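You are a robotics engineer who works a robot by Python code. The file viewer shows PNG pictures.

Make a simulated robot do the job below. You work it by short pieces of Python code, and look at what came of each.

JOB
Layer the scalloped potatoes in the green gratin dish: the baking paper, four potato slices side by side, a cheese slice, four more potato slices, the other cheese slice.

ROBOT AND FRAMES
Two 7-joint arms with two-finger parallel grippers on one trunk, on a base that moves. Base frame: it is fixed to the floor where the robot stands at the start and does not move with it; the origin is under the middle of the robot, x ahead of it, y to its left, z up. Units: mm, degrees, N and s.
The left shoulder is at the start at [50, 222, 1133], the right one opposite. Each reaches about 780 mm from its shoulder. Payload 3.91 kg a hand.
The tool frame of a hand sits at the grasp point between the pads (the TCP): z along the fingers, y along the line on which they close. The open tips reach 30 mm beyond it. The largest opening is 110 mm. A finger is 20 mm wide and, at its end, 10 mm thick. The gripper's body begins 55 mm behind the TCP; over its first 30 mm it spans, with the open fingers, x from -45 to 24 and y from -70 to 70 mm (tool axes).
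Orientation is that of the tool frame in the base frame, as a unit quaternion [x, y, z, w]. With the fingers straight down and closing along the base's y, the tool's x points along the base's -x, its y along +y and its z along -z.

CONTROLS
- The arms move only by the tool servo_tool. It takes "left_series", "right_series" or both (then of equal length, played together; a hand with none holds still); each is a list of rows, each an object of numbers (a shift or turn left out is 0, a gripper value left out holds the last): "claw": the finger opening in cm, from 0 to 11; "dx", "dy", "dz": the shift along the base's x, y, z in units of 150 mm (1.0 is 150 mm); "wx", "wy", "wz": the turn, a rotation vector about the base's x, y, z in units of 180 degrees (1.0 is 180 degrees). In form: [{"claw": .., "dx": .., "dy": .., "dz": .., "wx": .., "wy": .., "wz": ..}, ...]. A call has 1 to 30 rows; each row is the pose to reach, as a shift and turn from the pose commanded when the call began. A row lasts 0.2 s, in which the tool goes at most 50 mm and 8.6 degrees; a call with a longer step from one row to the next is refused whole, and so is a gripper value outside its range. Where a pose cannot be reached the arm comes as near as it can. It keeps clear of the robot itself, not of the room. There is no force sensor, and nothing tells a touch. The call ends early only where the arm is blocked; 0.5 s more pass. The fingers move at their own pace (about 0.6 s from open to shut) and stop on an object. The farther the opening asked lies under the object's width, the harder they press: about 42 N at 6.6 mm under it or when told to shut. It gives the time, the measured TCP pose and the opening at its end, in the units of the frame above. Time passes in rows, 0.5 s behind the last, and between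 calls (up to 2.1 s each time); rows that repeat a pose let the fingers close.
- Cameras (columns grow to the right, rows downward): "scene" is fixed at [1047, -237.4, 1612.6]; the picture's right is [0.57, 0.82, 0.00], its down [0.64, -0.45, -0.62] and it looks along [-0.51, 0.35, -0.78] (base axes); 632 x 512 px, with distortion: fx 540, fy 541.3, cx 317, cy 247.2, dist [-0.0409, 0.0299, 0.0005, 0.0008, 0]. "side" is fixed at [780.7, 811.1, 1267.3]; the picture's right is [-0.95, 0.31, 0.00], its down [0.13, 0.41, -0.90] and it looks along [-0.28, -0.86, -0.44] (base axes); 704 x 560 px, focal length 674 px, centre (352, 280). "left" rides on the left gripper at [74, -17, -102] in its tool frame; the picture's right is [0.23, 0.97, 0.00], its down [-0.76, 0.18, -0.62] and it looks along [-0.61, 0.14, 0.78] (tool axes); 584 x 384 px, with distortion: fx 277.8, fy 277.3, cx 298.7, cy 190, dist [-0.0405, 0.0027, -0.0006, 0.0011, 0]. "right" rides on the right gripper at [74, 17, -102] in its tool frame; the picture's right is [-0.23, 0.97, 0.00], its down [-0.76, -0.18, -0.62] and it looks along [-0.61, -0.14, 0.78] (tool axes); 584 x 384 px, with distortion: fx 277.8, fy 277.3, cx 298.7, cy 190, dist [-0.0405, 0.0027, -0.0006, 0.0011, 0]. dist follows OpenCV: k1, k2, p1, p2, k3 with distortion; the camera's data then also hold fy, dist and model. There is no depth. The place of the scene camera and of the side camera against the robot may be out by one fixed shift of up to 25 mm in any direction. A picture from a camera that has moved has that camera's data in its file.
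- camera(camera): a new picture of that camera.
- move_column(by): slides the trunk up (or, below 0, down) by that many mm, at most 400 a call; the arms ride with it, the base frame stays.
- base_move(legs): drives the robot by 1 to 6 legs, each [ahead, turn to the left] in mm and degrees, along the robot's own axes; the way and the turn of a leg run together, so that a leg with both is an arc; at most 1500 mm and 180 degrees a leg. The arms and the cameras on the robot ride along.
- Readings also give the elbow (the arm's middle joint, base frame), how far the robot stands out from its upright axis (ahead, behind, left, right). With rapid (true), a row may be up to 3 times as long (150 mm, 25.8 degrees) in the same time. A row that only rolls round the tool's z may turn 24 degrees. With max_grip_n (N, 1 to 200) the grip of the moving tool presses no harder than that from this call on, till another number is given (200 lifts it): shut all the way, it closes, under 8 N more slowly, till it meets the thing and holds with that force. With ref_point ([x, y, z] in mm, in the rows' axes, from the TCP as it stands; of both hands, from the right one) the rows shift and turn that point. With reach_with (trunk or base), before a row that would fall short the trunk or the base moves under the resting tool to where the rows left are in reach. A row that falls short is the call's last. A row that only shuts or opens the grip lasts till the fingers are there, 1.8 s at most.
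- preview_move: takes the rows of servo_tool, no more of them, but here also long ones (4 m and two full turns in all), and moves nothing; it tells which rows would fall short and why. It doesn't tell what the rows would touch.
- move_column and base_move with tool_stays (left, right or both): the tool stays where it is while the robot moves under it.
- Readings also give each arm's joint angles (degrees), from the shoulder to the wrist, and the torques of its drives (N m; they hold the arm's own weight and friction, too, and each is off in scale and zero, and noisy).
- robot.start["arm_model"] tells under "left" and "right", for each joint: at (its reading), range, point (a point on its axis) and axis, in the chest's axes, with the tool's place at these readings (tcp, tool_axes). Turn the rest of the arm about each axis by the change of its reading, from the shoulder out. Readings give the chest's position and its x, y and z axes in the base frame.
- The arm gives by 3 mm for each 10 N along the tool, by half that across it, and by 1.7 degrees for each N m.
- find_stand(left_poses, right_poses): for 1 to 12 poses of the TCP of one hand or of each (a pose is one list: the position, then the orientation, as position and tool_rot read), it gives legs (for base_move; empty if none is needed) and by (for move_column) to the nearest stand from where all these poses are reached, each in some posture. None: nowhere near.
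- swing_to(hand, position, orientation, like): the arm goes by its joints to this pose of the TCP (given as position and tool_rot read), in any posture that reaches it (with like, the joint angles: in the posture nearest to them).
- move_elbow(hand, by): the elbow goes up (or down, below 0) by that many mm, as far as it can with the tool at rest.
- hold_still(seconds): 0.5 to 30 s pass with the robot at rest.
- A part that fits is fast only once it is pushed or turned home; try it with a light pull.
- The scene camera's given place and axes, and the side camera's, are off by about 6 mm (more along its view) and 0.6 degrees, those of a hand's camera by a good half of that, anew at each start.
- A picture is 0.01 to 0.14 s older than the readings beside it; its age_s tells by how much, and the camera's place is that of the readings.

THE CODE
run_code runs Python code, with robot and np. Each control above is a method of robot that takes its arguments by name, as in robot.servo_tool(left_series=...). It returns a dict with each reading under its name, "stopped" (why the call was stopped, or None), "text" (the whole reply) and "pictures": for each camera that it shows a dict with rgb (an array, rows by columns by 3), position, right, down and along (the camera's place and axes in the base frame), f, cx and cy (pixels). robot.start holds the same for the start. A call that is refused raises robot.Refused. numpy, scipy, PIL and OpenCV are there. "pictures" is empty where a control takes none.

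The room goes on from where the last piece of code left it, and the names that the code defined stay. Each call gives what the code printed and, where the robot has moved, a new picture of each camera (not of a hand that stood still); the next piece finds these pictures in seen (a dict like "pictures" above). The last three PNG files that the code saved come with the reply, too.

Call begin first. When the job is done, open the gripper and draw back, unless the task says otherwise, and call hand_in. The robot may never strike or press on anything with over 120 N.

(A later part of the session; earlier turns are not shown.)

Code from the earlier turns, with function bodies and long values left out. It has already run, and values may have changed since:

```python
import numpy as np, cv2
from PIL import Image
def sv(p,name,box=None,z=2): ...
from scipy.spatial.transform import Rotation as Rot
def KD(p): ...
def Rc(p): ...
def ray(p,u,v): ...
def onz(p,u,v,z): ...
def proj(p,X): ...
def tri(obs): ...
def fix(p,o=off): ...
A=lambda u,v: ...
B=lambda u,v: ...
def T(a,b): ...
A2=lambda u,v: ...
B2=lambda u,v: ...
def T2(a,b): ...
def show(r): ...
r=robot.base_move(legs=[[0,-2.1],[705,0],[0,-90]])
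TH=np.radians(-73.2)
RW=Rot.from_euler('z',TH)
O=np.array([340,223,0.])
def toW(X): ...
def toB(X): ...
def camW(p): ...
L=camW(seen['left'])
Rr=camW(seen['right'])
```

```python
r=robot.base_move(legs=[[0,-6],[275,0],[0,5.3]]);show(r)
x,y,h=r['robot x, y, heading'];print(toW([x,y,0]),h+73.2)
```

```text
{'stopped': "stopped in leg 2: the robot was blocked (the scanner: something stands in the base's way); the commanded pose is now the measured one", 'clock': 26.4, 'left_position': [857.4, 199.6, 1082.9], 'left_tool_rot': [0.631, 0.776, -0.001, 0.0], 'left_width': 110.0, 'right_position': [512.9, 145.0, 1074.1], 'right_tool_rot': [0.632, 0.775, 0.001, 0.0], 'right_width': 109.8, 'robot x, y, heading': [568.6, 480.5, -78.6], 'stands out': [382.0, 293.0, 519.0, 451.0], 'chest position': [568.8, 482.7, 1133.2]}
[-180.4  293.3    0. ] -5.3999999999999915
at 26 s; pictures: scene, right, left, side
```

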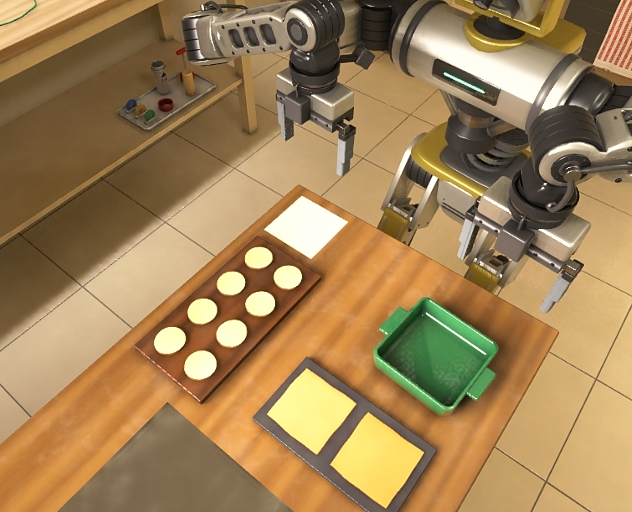

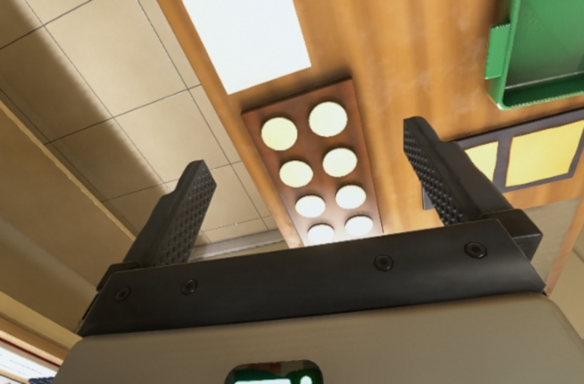

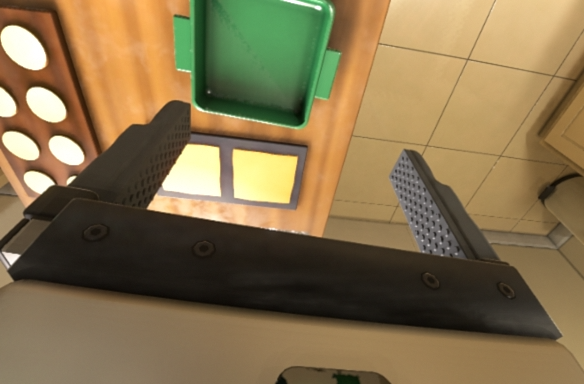

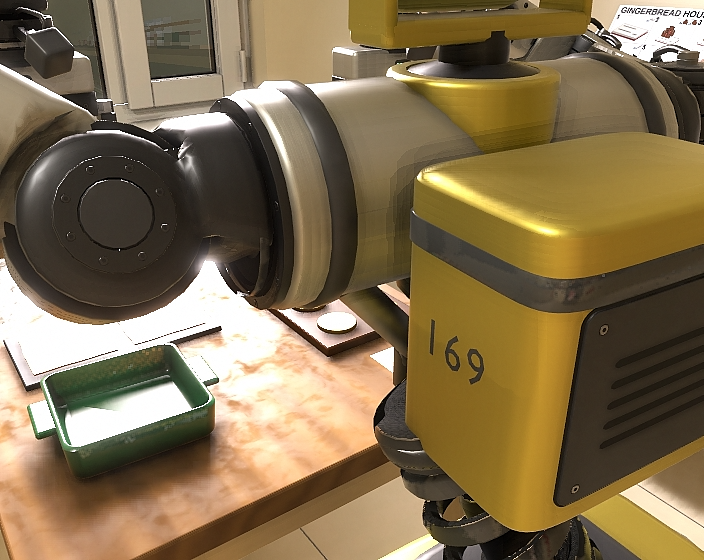

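```python
R0=Rot.from_quat([0,1,0,0])
def ori(yaw=0,pitch=0,roll=0):
    # pitch>0: fingers point forward (+X before yaw); roll>0: fingers point to +Y
    return Rot.from_euler('z',yaw,degrees=True)*Rot.from_euler('y',-pitch,degrees=True)*Rot.from_euler('x',roll,degrees=True)*R0
def meas(r,h): return toW(r[h+'_position']), RW.inv()*Rot.from_quat(r[h+'_tool_rot'])
CMD={h:list(meas(r,h)) for h in('left','right')}
CLAW={'left':110.,'right':110.}
last=r; LOG=[]
def rows_for(h,wps):
    p0,Q0=CMD[h];out=[]
    for p,Q,c in wps:
        d=RW.apply(p-p0)/150; w=RW.apply((Q*Q0.inv()).as_rotvec())/np.pi
        row=dict(dx=float(d[0]),dy=float(d[1]),dz=float(d[2]),wx=float(w[0]),wy=float(w[1]),wz=float(w[2]))
        if c is not None: row['claw']=float(c)/10
        out.append(row)
    return out
def play(h,wps,verbose=True,**kw):
    global last
    for i in range(0,len(wps),30):
        ch=wps[i:i+30]
        r=robot.servo_tool(**{h+'_series':rows_for(h,ch)},**kw); last=r
        for p,Q,c in ch:
            if c is not None: CLAW[h]=c
        if r['stopped']:
            print('STOPPED',r['stopped']); CMD[h]=list(meas(r,h)); rep(h); raise RuntimeError('stopped')
        CMD[h]=[np.array(ch[-1][0],float),ch[-1][1]]
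    p,Q=meas(last,h); LOG.append((h,CMD[h][0].copy(),p.copy(),CMD[h][1],Q,last[h+'_joint torques']))
    if verbose: rep(h)
    return last
def rep(h):
    p,Q=meas(last,h)
    print(h,'pos',p,'err',p-CMD[h][0],'rot err',np.degrees((Q*CMD[h][1].inv()).as_rotvec()),'w',last[h+'_width'],'q',np.array(last[h+'_joint angles']).round(0),'t',last['clock'])
def seg(p0,Q0,p1,Q1,c0=None,c1=None,step=30,dang=7,n=None):
    rv=(Q1*Q0.inv()).as_rotvec()
    if n is None: n=max(1,int(np.ceil(max(np.linalg.norm(p1-p0)/step,np.degrees(np.linalg.norm(rv))/dang))))
    return [(p0+(p1-p0)*t,Rot.from_rotvec(rv*t)*Q0,None if c1 is None else (c1 if c0 is None else c0+(c1-c0)*t)) for t in np.arange(1,n+1)/n]
def go(h,p=None,Q=None,claw=None,step=30,dang=7,n=None,hold=0,ramp=False,d=None,verbose=True,**kw):
    p0,Q0=CMD[h]; p=p0.copy() if p is None else np.array(p,float); Q=Q0 if Q is None else Q
    if d is not None: p=p+np.array(d,float)
    w=seg(p0,Q0,p,Q,CLAW[h] if ramp else None,claw,step,dang,n); w+=[w[-1]]*hold
    return play(h,w,verbose,**kw)
def prev(h,p,Q):
    return robot.preview_move(**{h+'_series':rows_for(h,[(np.array(p,float),Q,None)])})['text']
def cam(n):
    p=robot.camera(camera=n)['pictures'][n]
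    return camW(fix(p) if n in('scene','side') else p)
print(CMD['right'][0],CMD['left'][0])
print(prev('right',[60,95,920],ori(0,0)))
print(prev('left',[192,444,900],ori(0,0)))
print(prev('left',[84,95,835],ori(0,0)))
```

```text
[ 124.6  143.  1074.1] [ 171.9  488.6 1082.9]
right hand would fall short: row 1 (row 1: joint 4 at its end (1 is at the shoulder); short by 11.0 mm and 0.0 degrees; the last pose is in reach with the trunk moved by 50.0 mm; with reach_with the robot looks for a place from which the rows are in reach)
every row is in reach
left hand would fall short: row 1 (row 1: joint 1, 2 at its end (1 is at the shoulder); short by 307.0 mm and 3.0 degrees; the last pose is in reach with the trunk moved by 50.0 mm; with reach_with the robot looks for a place from which the rows are in reach)
at 26 s; pictures: scene, side
```

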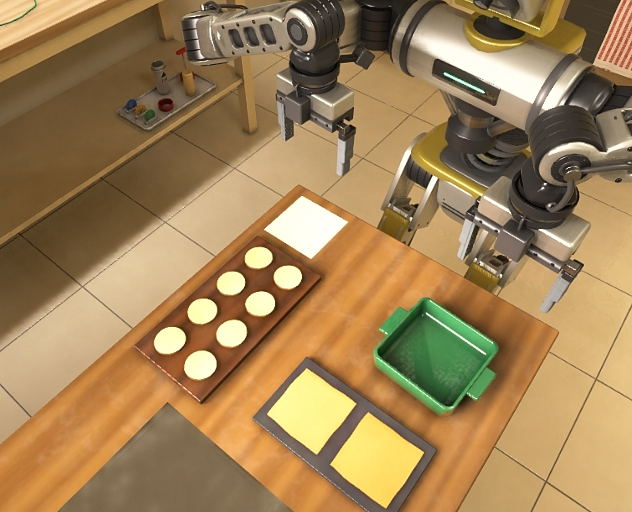

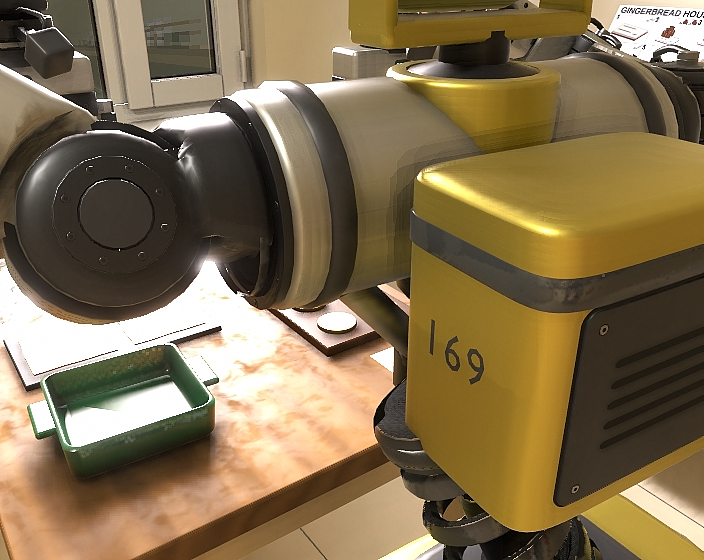

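```python
go('right',[90,95,900],ori(0,0))
go('left',[360,350,900],ori(0,0))
V=[]
def snap(h,name=None,z=2.5,box=None):
    p=cam(h); pos,Q=meas(last,h) if h in('left','right') else (None,None)
    p['hand']=h;p['tcp']=pos;p['Q']=Q;V.append(p)
    if name: sv(p,name,box,z)
    return p
snap('right','a.png');snap('left','b.png');
```

```text
right pos [ 89.9  94.  898.6] err [-0.1 -1.  -1.4] rot err [ 0.2 -0.1  0. ] w 109.8 q [  74.   56.  -84.  138. -102.   92. -104.] t 28.3
left pos [292.6 399.5 965.3] err [-67.4  49.5  65.3] rot err [-0.2  0.  -2.1] w 110.0 q [-66. 147.  61.  97. 109. -74.  59.] t 30.1
at 30 s; pictures: scene, right, left, side, a.png, b.png
```

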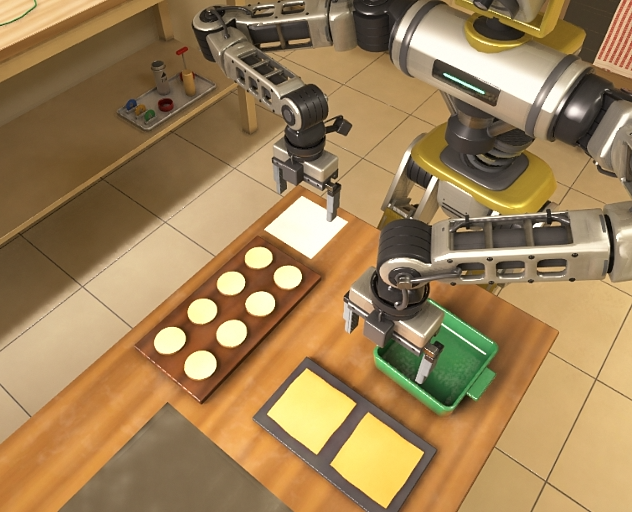

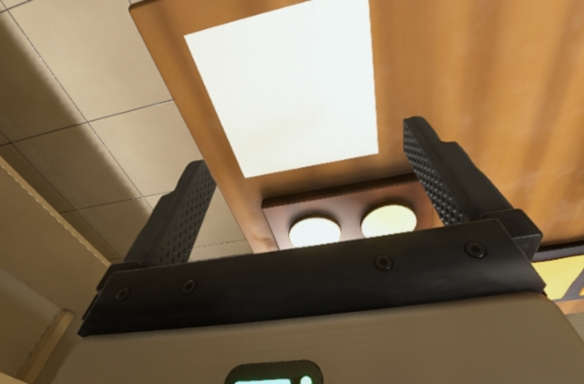

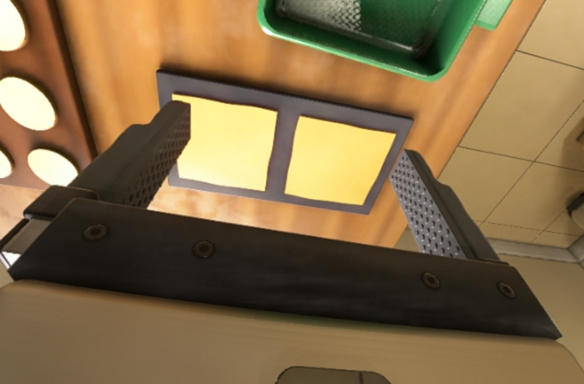

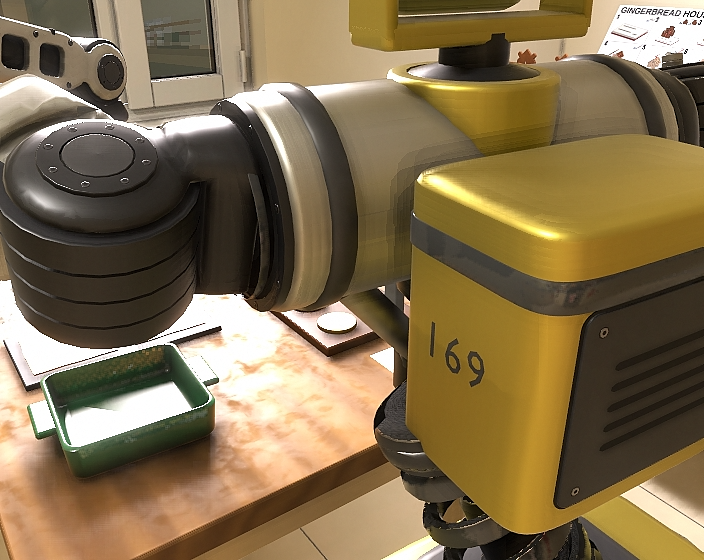

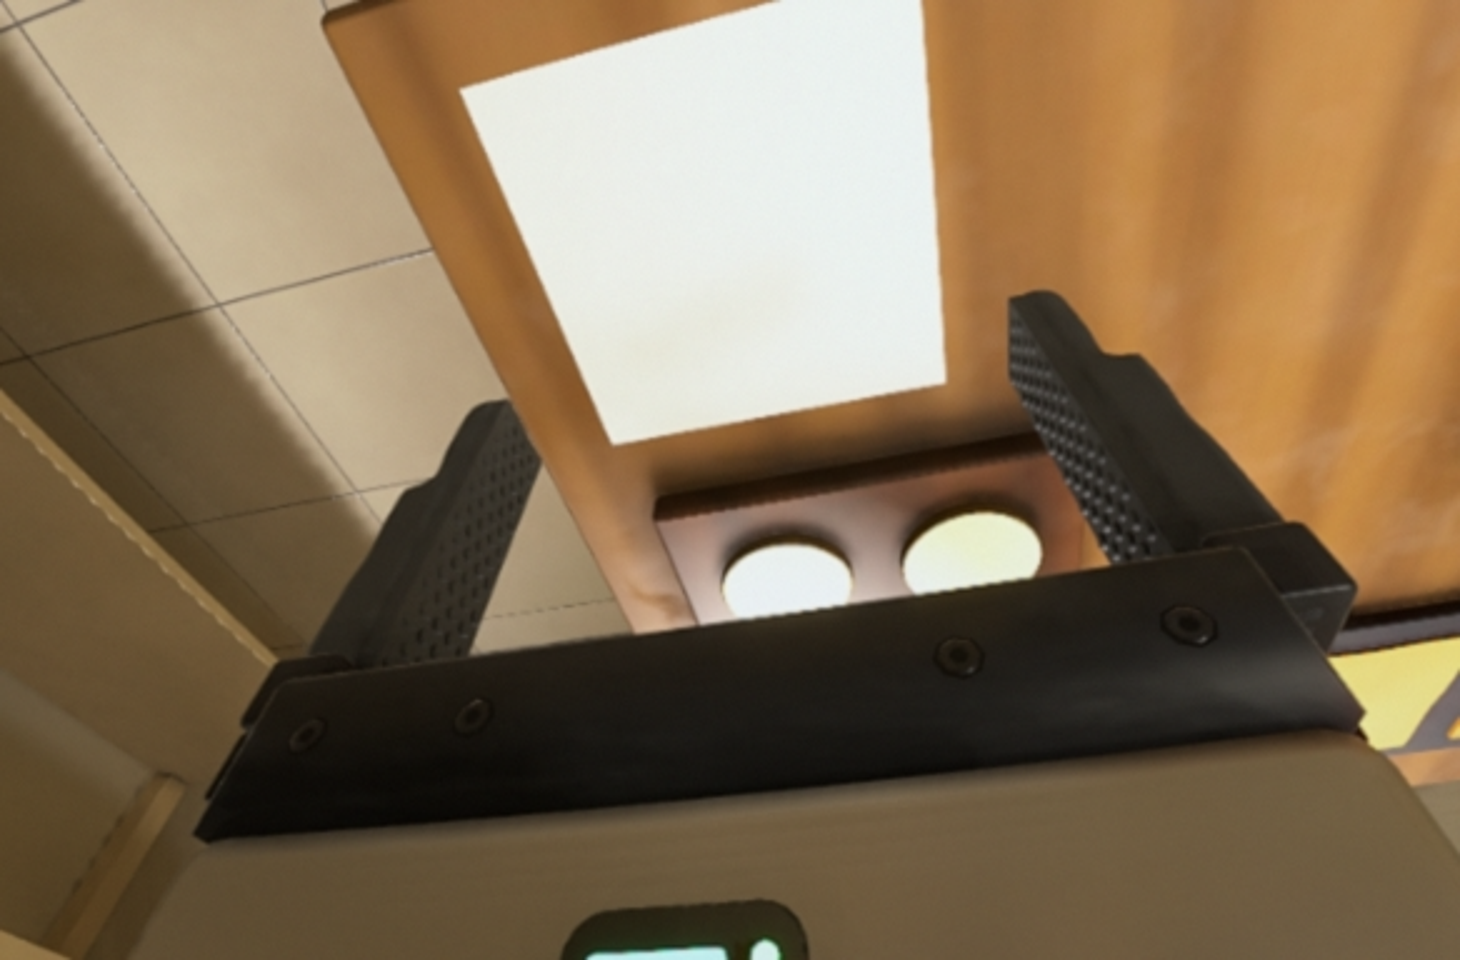

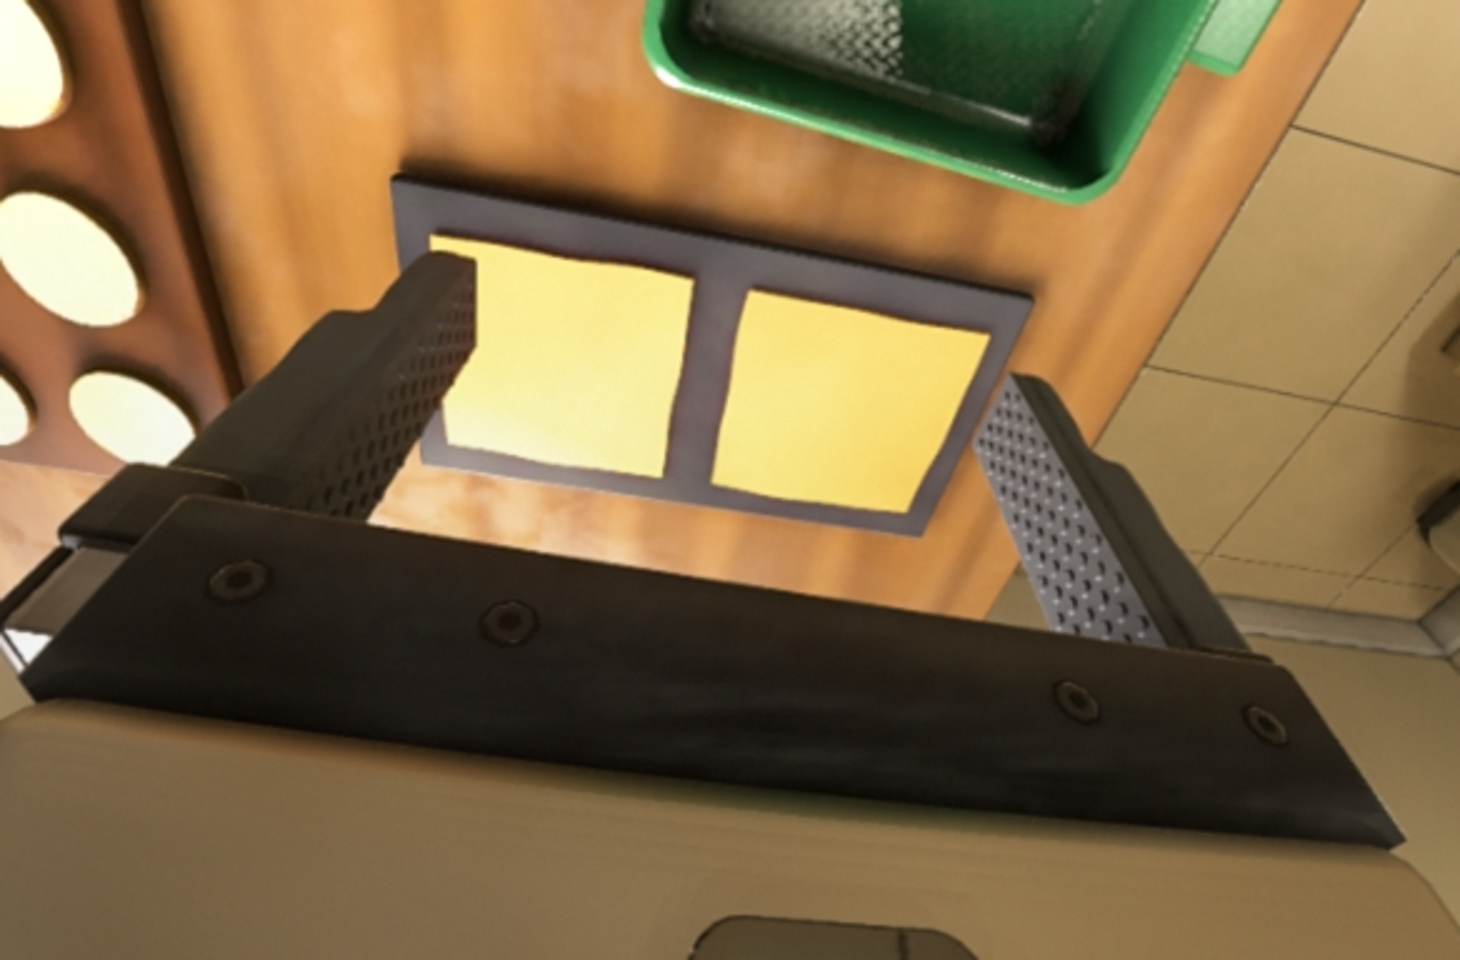

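```python
print(last['text'])
AM=robot.start['arm_model']
def fk(h,q,allp=False):
    m=AM[h];Rm=np.eye(3);t=np.zeros(3);pts=[]
    for i in range(7):
        pt=np.array(m['point'][i]);ax=np.array(m['axis'][i]);ax=ax/np.linalg.norm(ax)
        pts.append(Rm@pt+t)
        Ri=Rot.from_rotvec(ax*np.radians(q[i]-m['at'][i])).as_matrix()
        t=t+Rm@(pt-Ri@pt);Rm=Rm@Ri
    p=Rm@np.array(m['tcp'])+t;Q=Rm@np.array(m['tool_axes']).T
    return (p,Q,pts) if allp else (p,Q)
def chest():
    c=toW(last['chest position']);Rch=RW.inv().as_matrix()@np.array(last['chest axes']).T
    return c,Rch
def fkW(h,q):
    c,Rch=chest();p,Q,pts=fk(h,q,True);return c+Rch@p,Rot.from_matrix(Rch@Q),[c+Rch@x for x in pts]
for h in('left','right'):
    p,Q,pts=fkW(h,last[h+'_joint angles']);print(p,meas(last,h)[0],pts[3])
from scipy.optimize import least_squares
def ik(h,p,Q,q0,wq=0.02):
    rg=np.array(AM[h]['range']);q0=np.array(q0,float)
    def f(q):
        a,b,_=fkW(h,q);return np.r_[a-p,np.degrees((b*Q.inv()).as_rotvec())*5,wq*(q-q0)]
    s_=least_squares(f,np.clip(q0,rg[:,0]+1,rg[:,1]-1),bounds=(rg[:,0],rg[:,1]));a,b,pts=fkW(h,s_.x)
    return s_.x.round(0),round(float(np.linalg.norm(a-p)),1),pts[3].round(0)
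nom=[80,45,-80,110,-90,90,-95]
for p in ([192,444,835],[377,340,840],[377,462,840],[84,95,835],[214,153,845],[200,520,1050]):
    print(p,ik('left',np.array(p,float),ori(0),nom))
for p in ([192,444,835],[377,340,840],[84,95,835],[435,153,845],[435,82,845]):
    print(p,ik('right',np.array(p,float),ori(0),nom))
```

```text
clock: 30.1
left_position: [807.0, 58.4, 965.3]
left_tool_rot: [0.611, 0.792, -0.001, -0.001]
left_width: 110.0
left_joint angles: [-65.8, 147.0, 61.4, 96.8, 109.1, -73.8, 59.1]
left_joint torques: [12.76, -0.32, 6.19, -1.57, -0.1, -0.07, 0.02]
left_elbow: [989.3, 270.1, 1228.3]
left hand out of reach, approached as far as the arm can: row 7 (row 7: joint 1, 2 at its end (1 is at the shoulder); short by 18.0 mm and 0.0 degrees)
right_position: [455.4, 165.3, 900.0]
right_tool_rot: [0.596, 0.803, 0.001, 0.003]
right_width: 109.8
right_joint angles: [74.0, 55.9, -83.8, 138.5, -101.3, 91.6, -103.4]
right_joint torques: [9.74, 1.84, 4.6, 1.55, -0.05, 0.06, 0.05]
right_elbow: [165.6, 167.1, 1084.6]
left joints allow a turn about the tool's z of: [230.0, -110.0]
trunk travel left (down, up): [-375.0, 107.0]
robot x, y, heading: [568.6, 480.5, -78.6]
stands out: [509.0, 293.0, 441.0, 518.0]
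chest position: [568.0, 481.8, 1131.0]
chest axes: [[0.201, -0.9796, 0.0002], [0.9796, 0.201, 0.0001], [-0.0002, 0.0002, 1.0]]
[291.3 400.1 964.3] [292.6 399.5 965.3] [ 140.8  634.8 1228.6]
[ 88.4  93.7 898.6] [ 88.6  93.8 900. ] [   2.5 -183.1 1082.6]
[192, 444, 835] (array([  71.,   52.,  -90.,  120., -108.,   83., -106.]), 0.0, array([  97.,  713., 1067.]))
[377, 340, 840] (array([  78.,   16.,  -88.,   60.,  -99.,   83., -130.]), 0.0, array([ 178.,  545., 1070.]))
[377, 462, 840] (array([  77.,   34.,  -87.,   70.,  -99.,   82., -138.]), 0.0, array([ 152.,  637., 1073.]))
[84, 95, 835] (array([  72.,  -18.,  -95.,   81., -107.,   88.,  -75.]), 0.0, array([ 141.,  378., 1043.]))
[214, 153, 845] (array([  76.,   -5.,  -92.,   74., -103.,   86.,  -95.]), 0.0, array([ 169.,  437., 1061.]))
[200, 520, 1050] (array([  92.,   64.,  -70.,  119.,  -78.,  109., -117.]), 0.0, array([  60.,  753., 1144.]))
[192, 444, 835] (array([  75.,  -21.,  -94.,   63., -103.,   84., -101.]), 0.0, array([ 119.,  167., 1057.]))
[377, 340, 840] (array([  79.,  -23.,  -90.,   18.,  -98.,   80., -144.]), 13.5, array([ 120.,  178., 1078.]))
[84, 95, 835] (array([  69.,   55.,  -94.,  135., -113.,   84., -103.]), 0.0, array([   1., -179., 1062.]))
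[435, 153, 845] (array([  80.,   -9.,  -87.,    8.,  -96.,   80., -168.]), 9.9, array([ 139.,  109., 1083.]))
[435, 82, 845] (array([  81.,   -0.,  -91.,   12.,  -91.,   80., -172.]), 6.1, array([ 142.,   63., 1083.]))
at 30 s; pictures: none, as the robot has not moved
```

```python
def play(h,wps,verbose=True,**kw):
    global last
    for i in range(0,len(wps),30):
        ch=wps[i:i+30]
        r=robot.servo_tool(**{h+'_series':rows_for(h,ch)},**kw); last=r
        for p,Q,c in ch:
            if c is not None: CLAW[h]=c
        if r['stopped'] or 'out of reach' in r['text']:
            print('STOPPED',r['stopped'],[l for l in r['text'].split('\n') if 'reach' in l]); CMD[h]=list(meas(r,h)); rep(h); raise RuntimeError('stopped')
        CMD[h]=[np.array(ch[-1][0],float),ch[-1][1]]
    p,Q=meas(last,h); LOG.append((h,CMD[h][0].copy(),p.copy(),CMD[h][1],Q,last[h+'_joint torques']))
    if verbose: rep(h)
    return last
def swing(h,p,Q,like=None):
    global last
    kw={} if like is None else dict(like=[float(x) for x in like])
    last=robot.swing_to(hand=h,position=[float(x) for x in toB(p)],orientation=[float(x) for x in (RW*Q).as_quat()],**kw)
    if last['stopped']: print('STOPPED',last['stopped']); CMD[h]=list(meas(last,h))
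    else: CMD[h]=[np.array(p,float),Q]
    rep(h)
CMD['left']=list(meas(last,'left'))
go('left',[220,520,1120],ori(0))
q,e,el=ik('left',np.array([220,560,1120.]),ori(0),[95,60,-60,110,-70,105,-110]);print(q,e,el)
try: swing('left',[220,560,1120],ori(0),q)
except robot.Refused as e: print('refused',e)
```

```text
left pos [ 219.7  521.7 1119.7] err [-0.3  1.7 -0.3] rot err [-0.2 -0.3  0. ] w 110.0 q [-39. 124.  61. 108. 120. -96.  52.] t 32.0
[ 109.   64.  -77.  107.  -72.  115. -126.] 0.0 [  51.  757. 1183.]
left pos [ 219.1  559.9 1120.1] err [-0.9 -0.1  0.1] rot err [-0.   0.3  0.1] w 110.0 q [ 108.   64.  -77.  107.  -72.  115. -126.] t 37.7
at 38 s; pictures: scene, left, side
```

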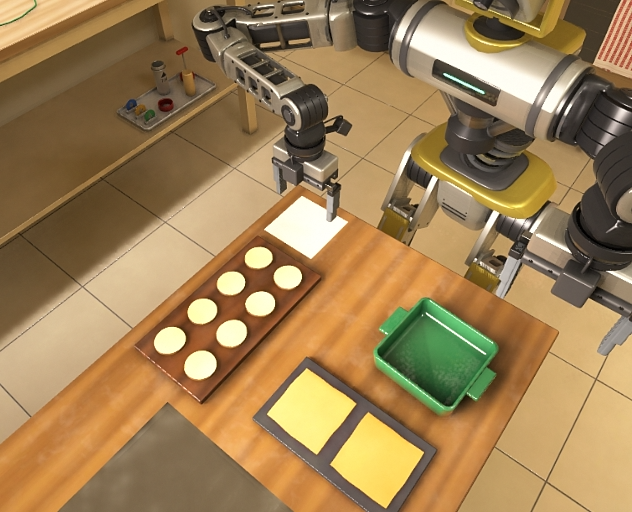

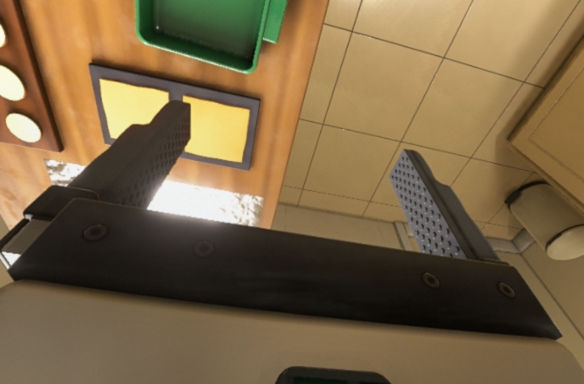

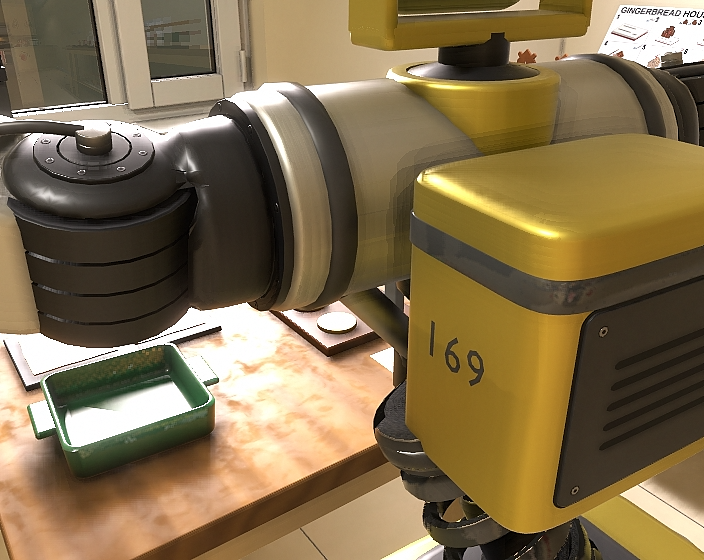

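```python
def sheet(ps,name,cols=2,z=1.3):
    ims=[cv2.resize(p['rgb'],(int(584*z),int(384*z)),interpolation=cv2.INTER_CUBIC) for p in ps]
    while len(ims)%cols: ims.append(np.zeros_like(ims[0]))
    Image.fromarray(np.vstack([np.hstack(ims[i:i+cols]) for i in range(0,len(ims),cols)])).save(name)
n0=len(V)
for p,yaw in [([200,440,980],0),([215,440,940],-50),([215,440,940],50),([377,400,950],60),([377,400,950],-60),([365,395,900],0)]:
    go('left',p,ori(yaw)); snap('left')
sheet(V[n0:],'a.png'); sv(V[-1],'b.png',(60,0,520,240),3.2)
```

```text
left pos [199.3 442.2 979.5] err [-0.7  2.2 -0.5] rot err [0.  0.2 0.1] w 110.0 q [  95.   52.  -88.  122.  -84.   93. -105.] t 39.5
left pos [214.9 440.5 940.6] err [-0.1  0.5  0.6] rot err [ 0.2 -0.1  0.2] w 110.0 q [  92.   51.  -92.  118.  -89.   89. -157.] t 41.7
left pos [215.  439.7 940.5] err [-0.  -0.3  0.5] rot err [ 0.2 -0.1  0.1] w 110.0 q [ 93.  50. -93. 118. -89.  89. -57.] t 45.2
left pos [376.1 399.7 949.7] err [-0.9 -0.3 -0.3] rot err [ 0.1 -0.  -0.2] w 110.0 q [ 92.  27. -91.  71. -88.  91. -71.] t 46.9
STOPPED None ['left hand out of reach, approached as far as the arm can: row 16 (row 16: joint 7 at its end (1 is at the shoulder); short by 0.0 mm and 5.0 degrees)']
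left pos [377.4 399.6 949.3] err [0. 0. 0.] rot err [0. 0. 0.] w 110.0 q [  91.   27.  -90.   71.  -89.   90. -172.] t 50.4
Traceback (most recent call last):
  File "code14", line 8, in <module>
    go('left',p,ori(yaw)); snap('left')
    ~~^^^^^^^^^^^^^^^^^^^
  File "code10", line 43, in go
    return play(h,w,verbose,**kw)
  File "code13", line 10, in play
    print('STOPPED',r['stopped'],[l for l in r['text'].split('\n') if 'reach' in l]); CMD[h]=list(meas(r,h)); rep(h); raise RuntimeError('stopped')
                                                                                                                      ^^^^^^^^^^^^^^^^^^^^^^^^^^^^^
RuntimeError: stopped
at 50 s; pictures: scene, left, side
```

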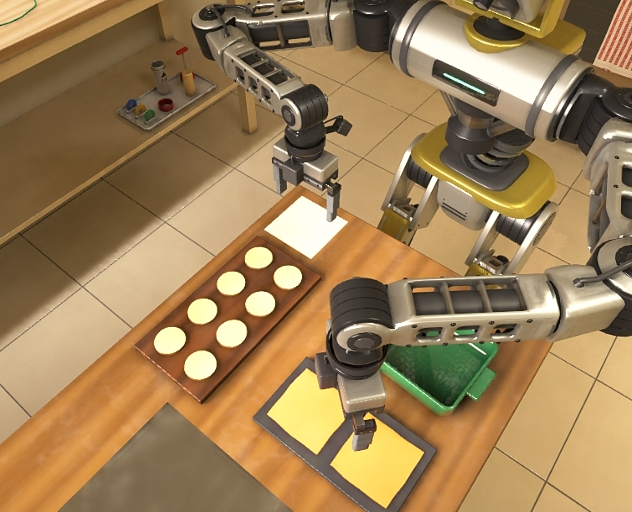

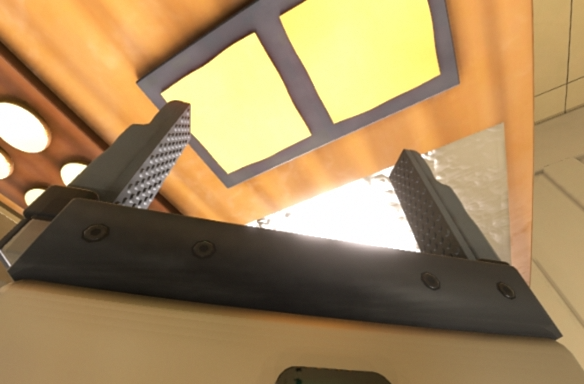

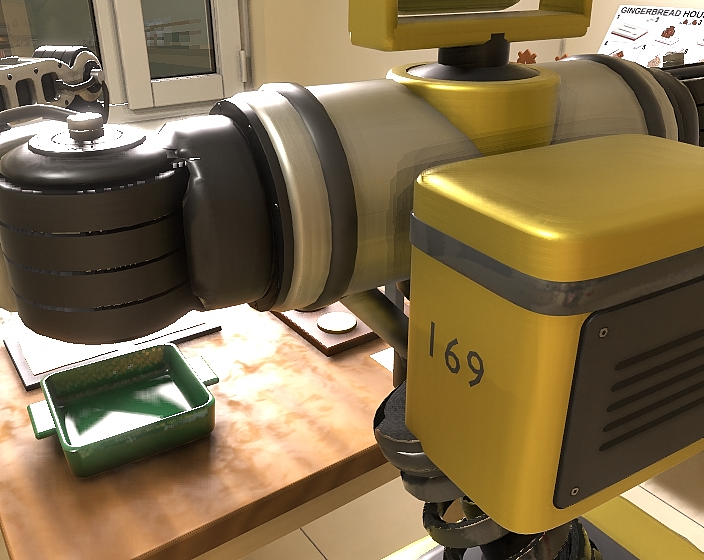

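```python
snap('left')
for p,yaw in [([377,400,950],150),([365,395,900],0)]:
    go('left',p,ori(yaw/2),dang=8) if yaw>100 else None
    go('left',p,ori(yaw),dang=8); snap('left')
sheet(V[n0:],'a.png'); sv(V[-1],'b.png',(60,0,520,240),3.2)
```

```text
left pos [375.7 399.2 951.5] err [-1.3 -0.8  1.5] rot err [-0.2  0.1  0.1] w 110.0 q [ 91.  27. -90.  71. -90.  91. -56.] t 53.8
left pos [376.7 400.3 950. ] err [-0.3  0.3  0. ] rot err [-0.3 -0.2  0.2] w 110.0 q [ 91.  27. -90.  71. -90.  90.  19.] t 56.1
left pos [364.8 396.2 900.9] err [-0.2  1.2  0.9] rot err [-0.   0.3 -0.3] w 110.0 q [  86.   28.  -92.   74.  -93.   86. -129.] t 60.2
at 60 s; pictures: scene, left, side, a.png, b.png
```

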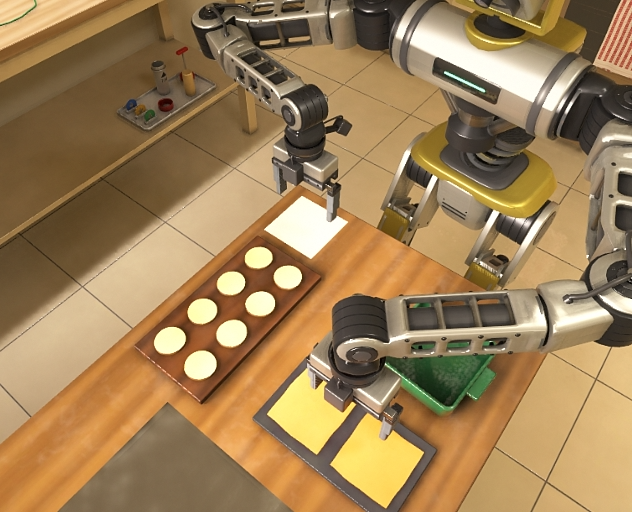

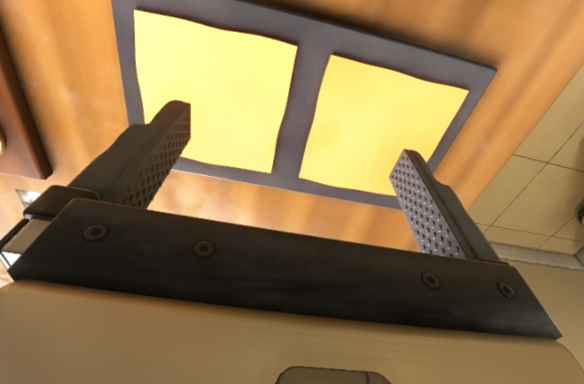

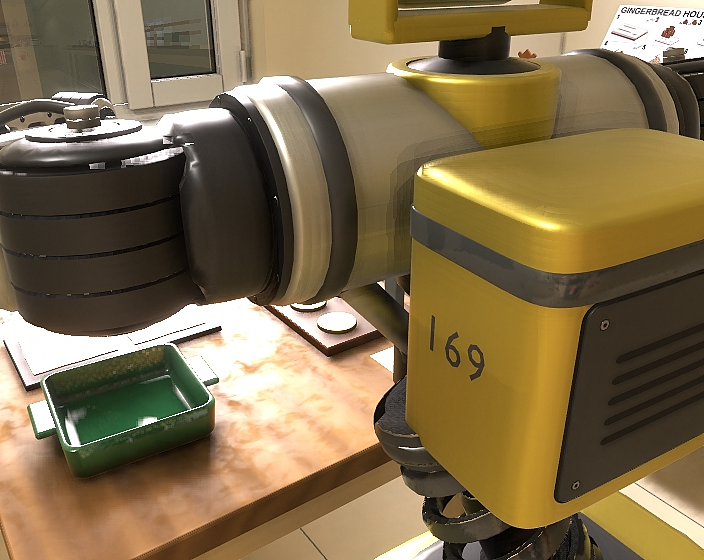

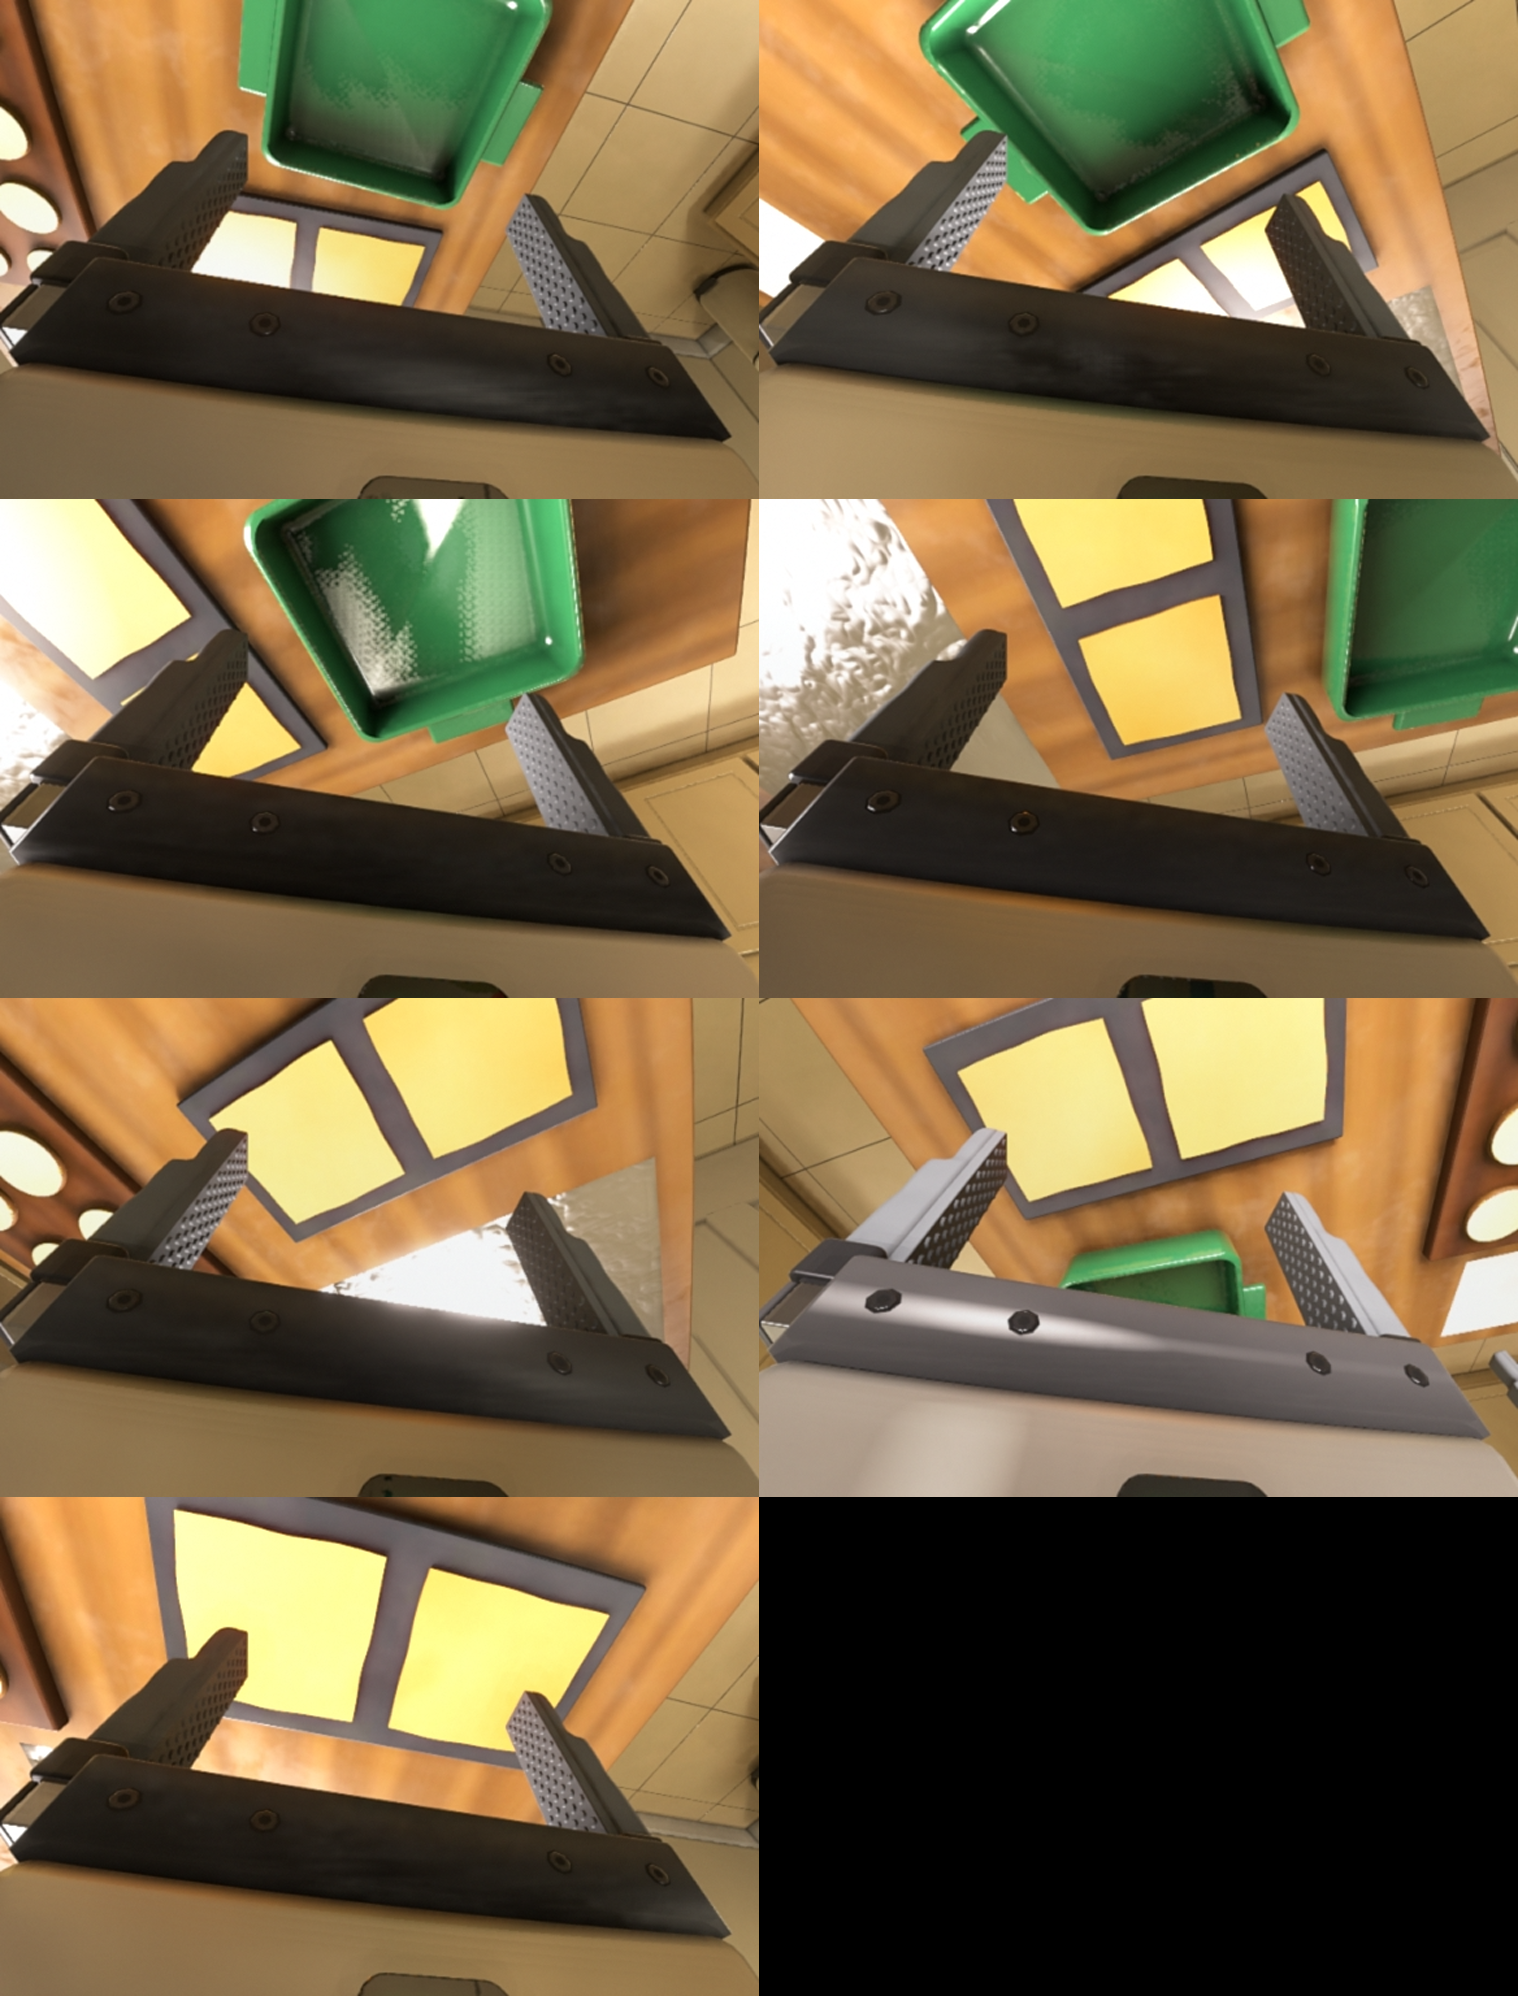

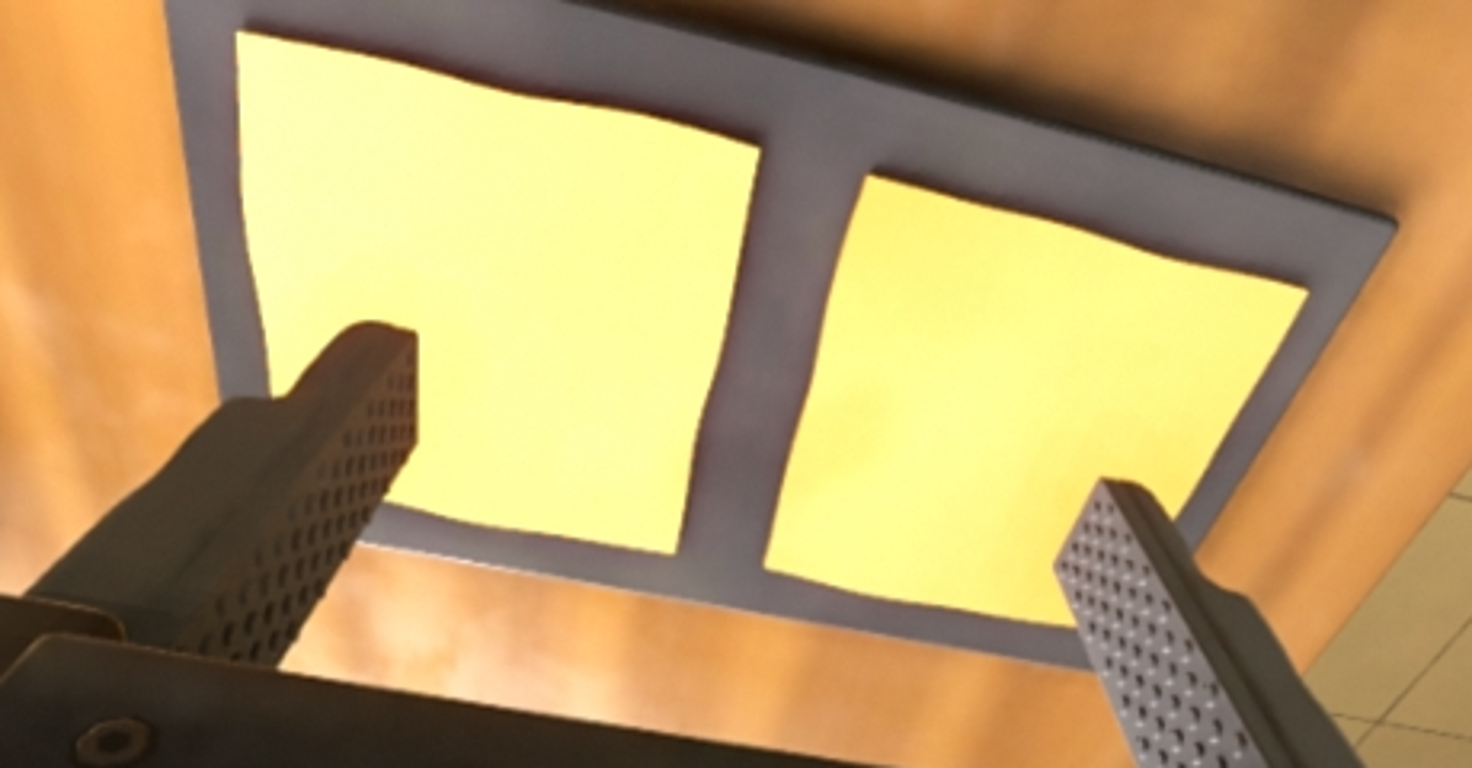

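```python
go('left',[260,520,1000],ori(0))
n1=len(V)
for p,yaw in [([95,100,950],0),([100,120,930],80),([110,100,930],160),([250,120,940],160),([300,150,940],80),([250,120,920],0)]:
    go('right',p,ori(yaw),dang=8); snap('right')
sheet(V[n1:],'a.png')
```

```text
left pos [259.6 522.2 999.9] err [-0.4  2.2 -0.1] rot err [-0.1  0.1 -0.1] w 110.0 q [  97.   60.  -88.  108.  -84.   97. -126.] t 62.1
right pos [ 93.7 100.  949.9] err [-1.3 -0.  -0.1] rot err [ 0.2 -0.1  0.2] w 109.8 q [  82.   54.  -79.  138.  -90.   96. -102.] t 62.8
STOPPED None ['right hand out of reach, approached as far as the arm can: row 11 (row 11: joint 7 at its end (1 is at the shoulder); short by 3.0 mm and 6.0 degrees)']
right pos [ 98.9 115.1 931.4] err [0. 0. 0.] rot err [0. 0. 0.] w 109.8 q [  88.   50.  -91.  136.  -93.   89. -172.] t 65.4
Traceback (most recent call last):
  File "code16", line 5, in <module>
    go('right',p,ori(yaw),dang=8); snap('right')
    ~~^^^^^^^^^^^^^^^^^^^^^^^^^^^
  File "code10", line 43, in go
    return play(h,w,verbose,**kw)
  File "code13", line 10, in play
    print('STOPPED',r['stopped'],[l for l in r['text'].split('\n') if 'reach' in l]); CMD[h]=list(meas(r,h)); rep(h); raise RuntimeError('stopped')
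                                                                                                                      ^^^^^^^^^^^^^^^^^^^^^^^^^^^^^
RuntimeError: stopped
at 65 s; pictures: scene, right, left, side
```

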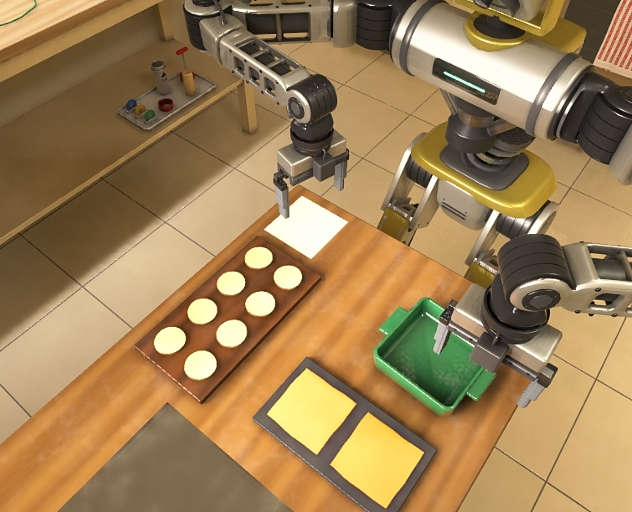

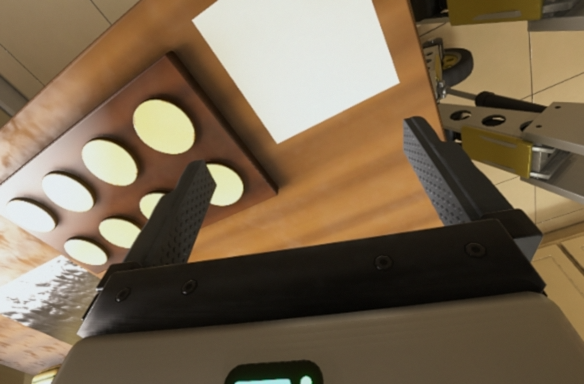

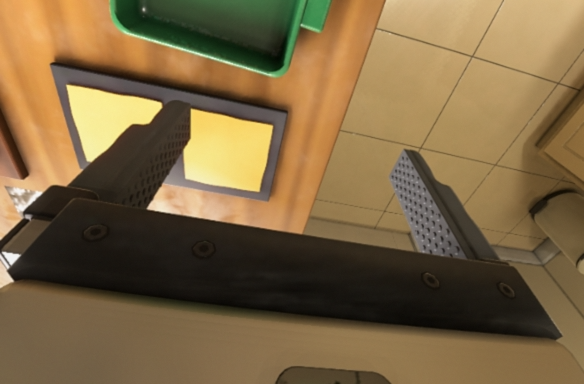

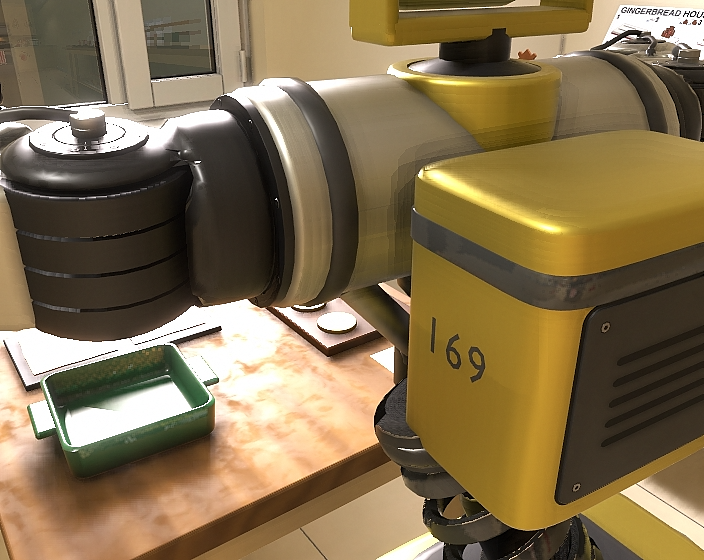

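```python
snap('right')
for p,yaw in [([110,100,940],-70),([110,100,940],-160),([260,120,960],-160),([320,120,950],-80),([270,120,950],0)]:
    go('right',p,ori(yaw),dang=8); snap('right')
sheet(V[n1:],'a.png')
```

```text
right pos [109.5 102.7 939.2] err [-0.5  2.7 -0.8] rot err [-0.2 -0.2 -0.1] w 109.8 q [ 89.  53. -89. 134. -91.  90. -33.] t 69.4
right pos [111.2 103.4 939.1] err [ 1.2  3.4 -0.9] rot err [-0.1  0.1 -0.2] w 109.8 q [ 87.  52. -88. 134. -92.  91.  56.] t 72.2
right pos [260.7 123.8 958.7] err [ 0.7  3.8 -1.3] rot err [-0.2  0.3 -0. ] w 109.8 q [ 89.  34. -86.  97. -90.  94.  37.] t 73.8
right pos [322.5 122.8 949.9] err [ 2.5  2.8 -0.1] rot err [-0.1  0.  -0.1] w 109.8 q [ 89.  27. -88.  79. -91.  92. -53.] t 76.5
right pos [269.7 121.6 949. ] err [-0.3  1.6 -1. ] rot err [ 0.4 -0.1  0.1] w 109.8 q [  88.   34.  -87.   95.  -91.   92. -125.] t 78.9
at 79 s; pictures: scene, right, side, a.png
```

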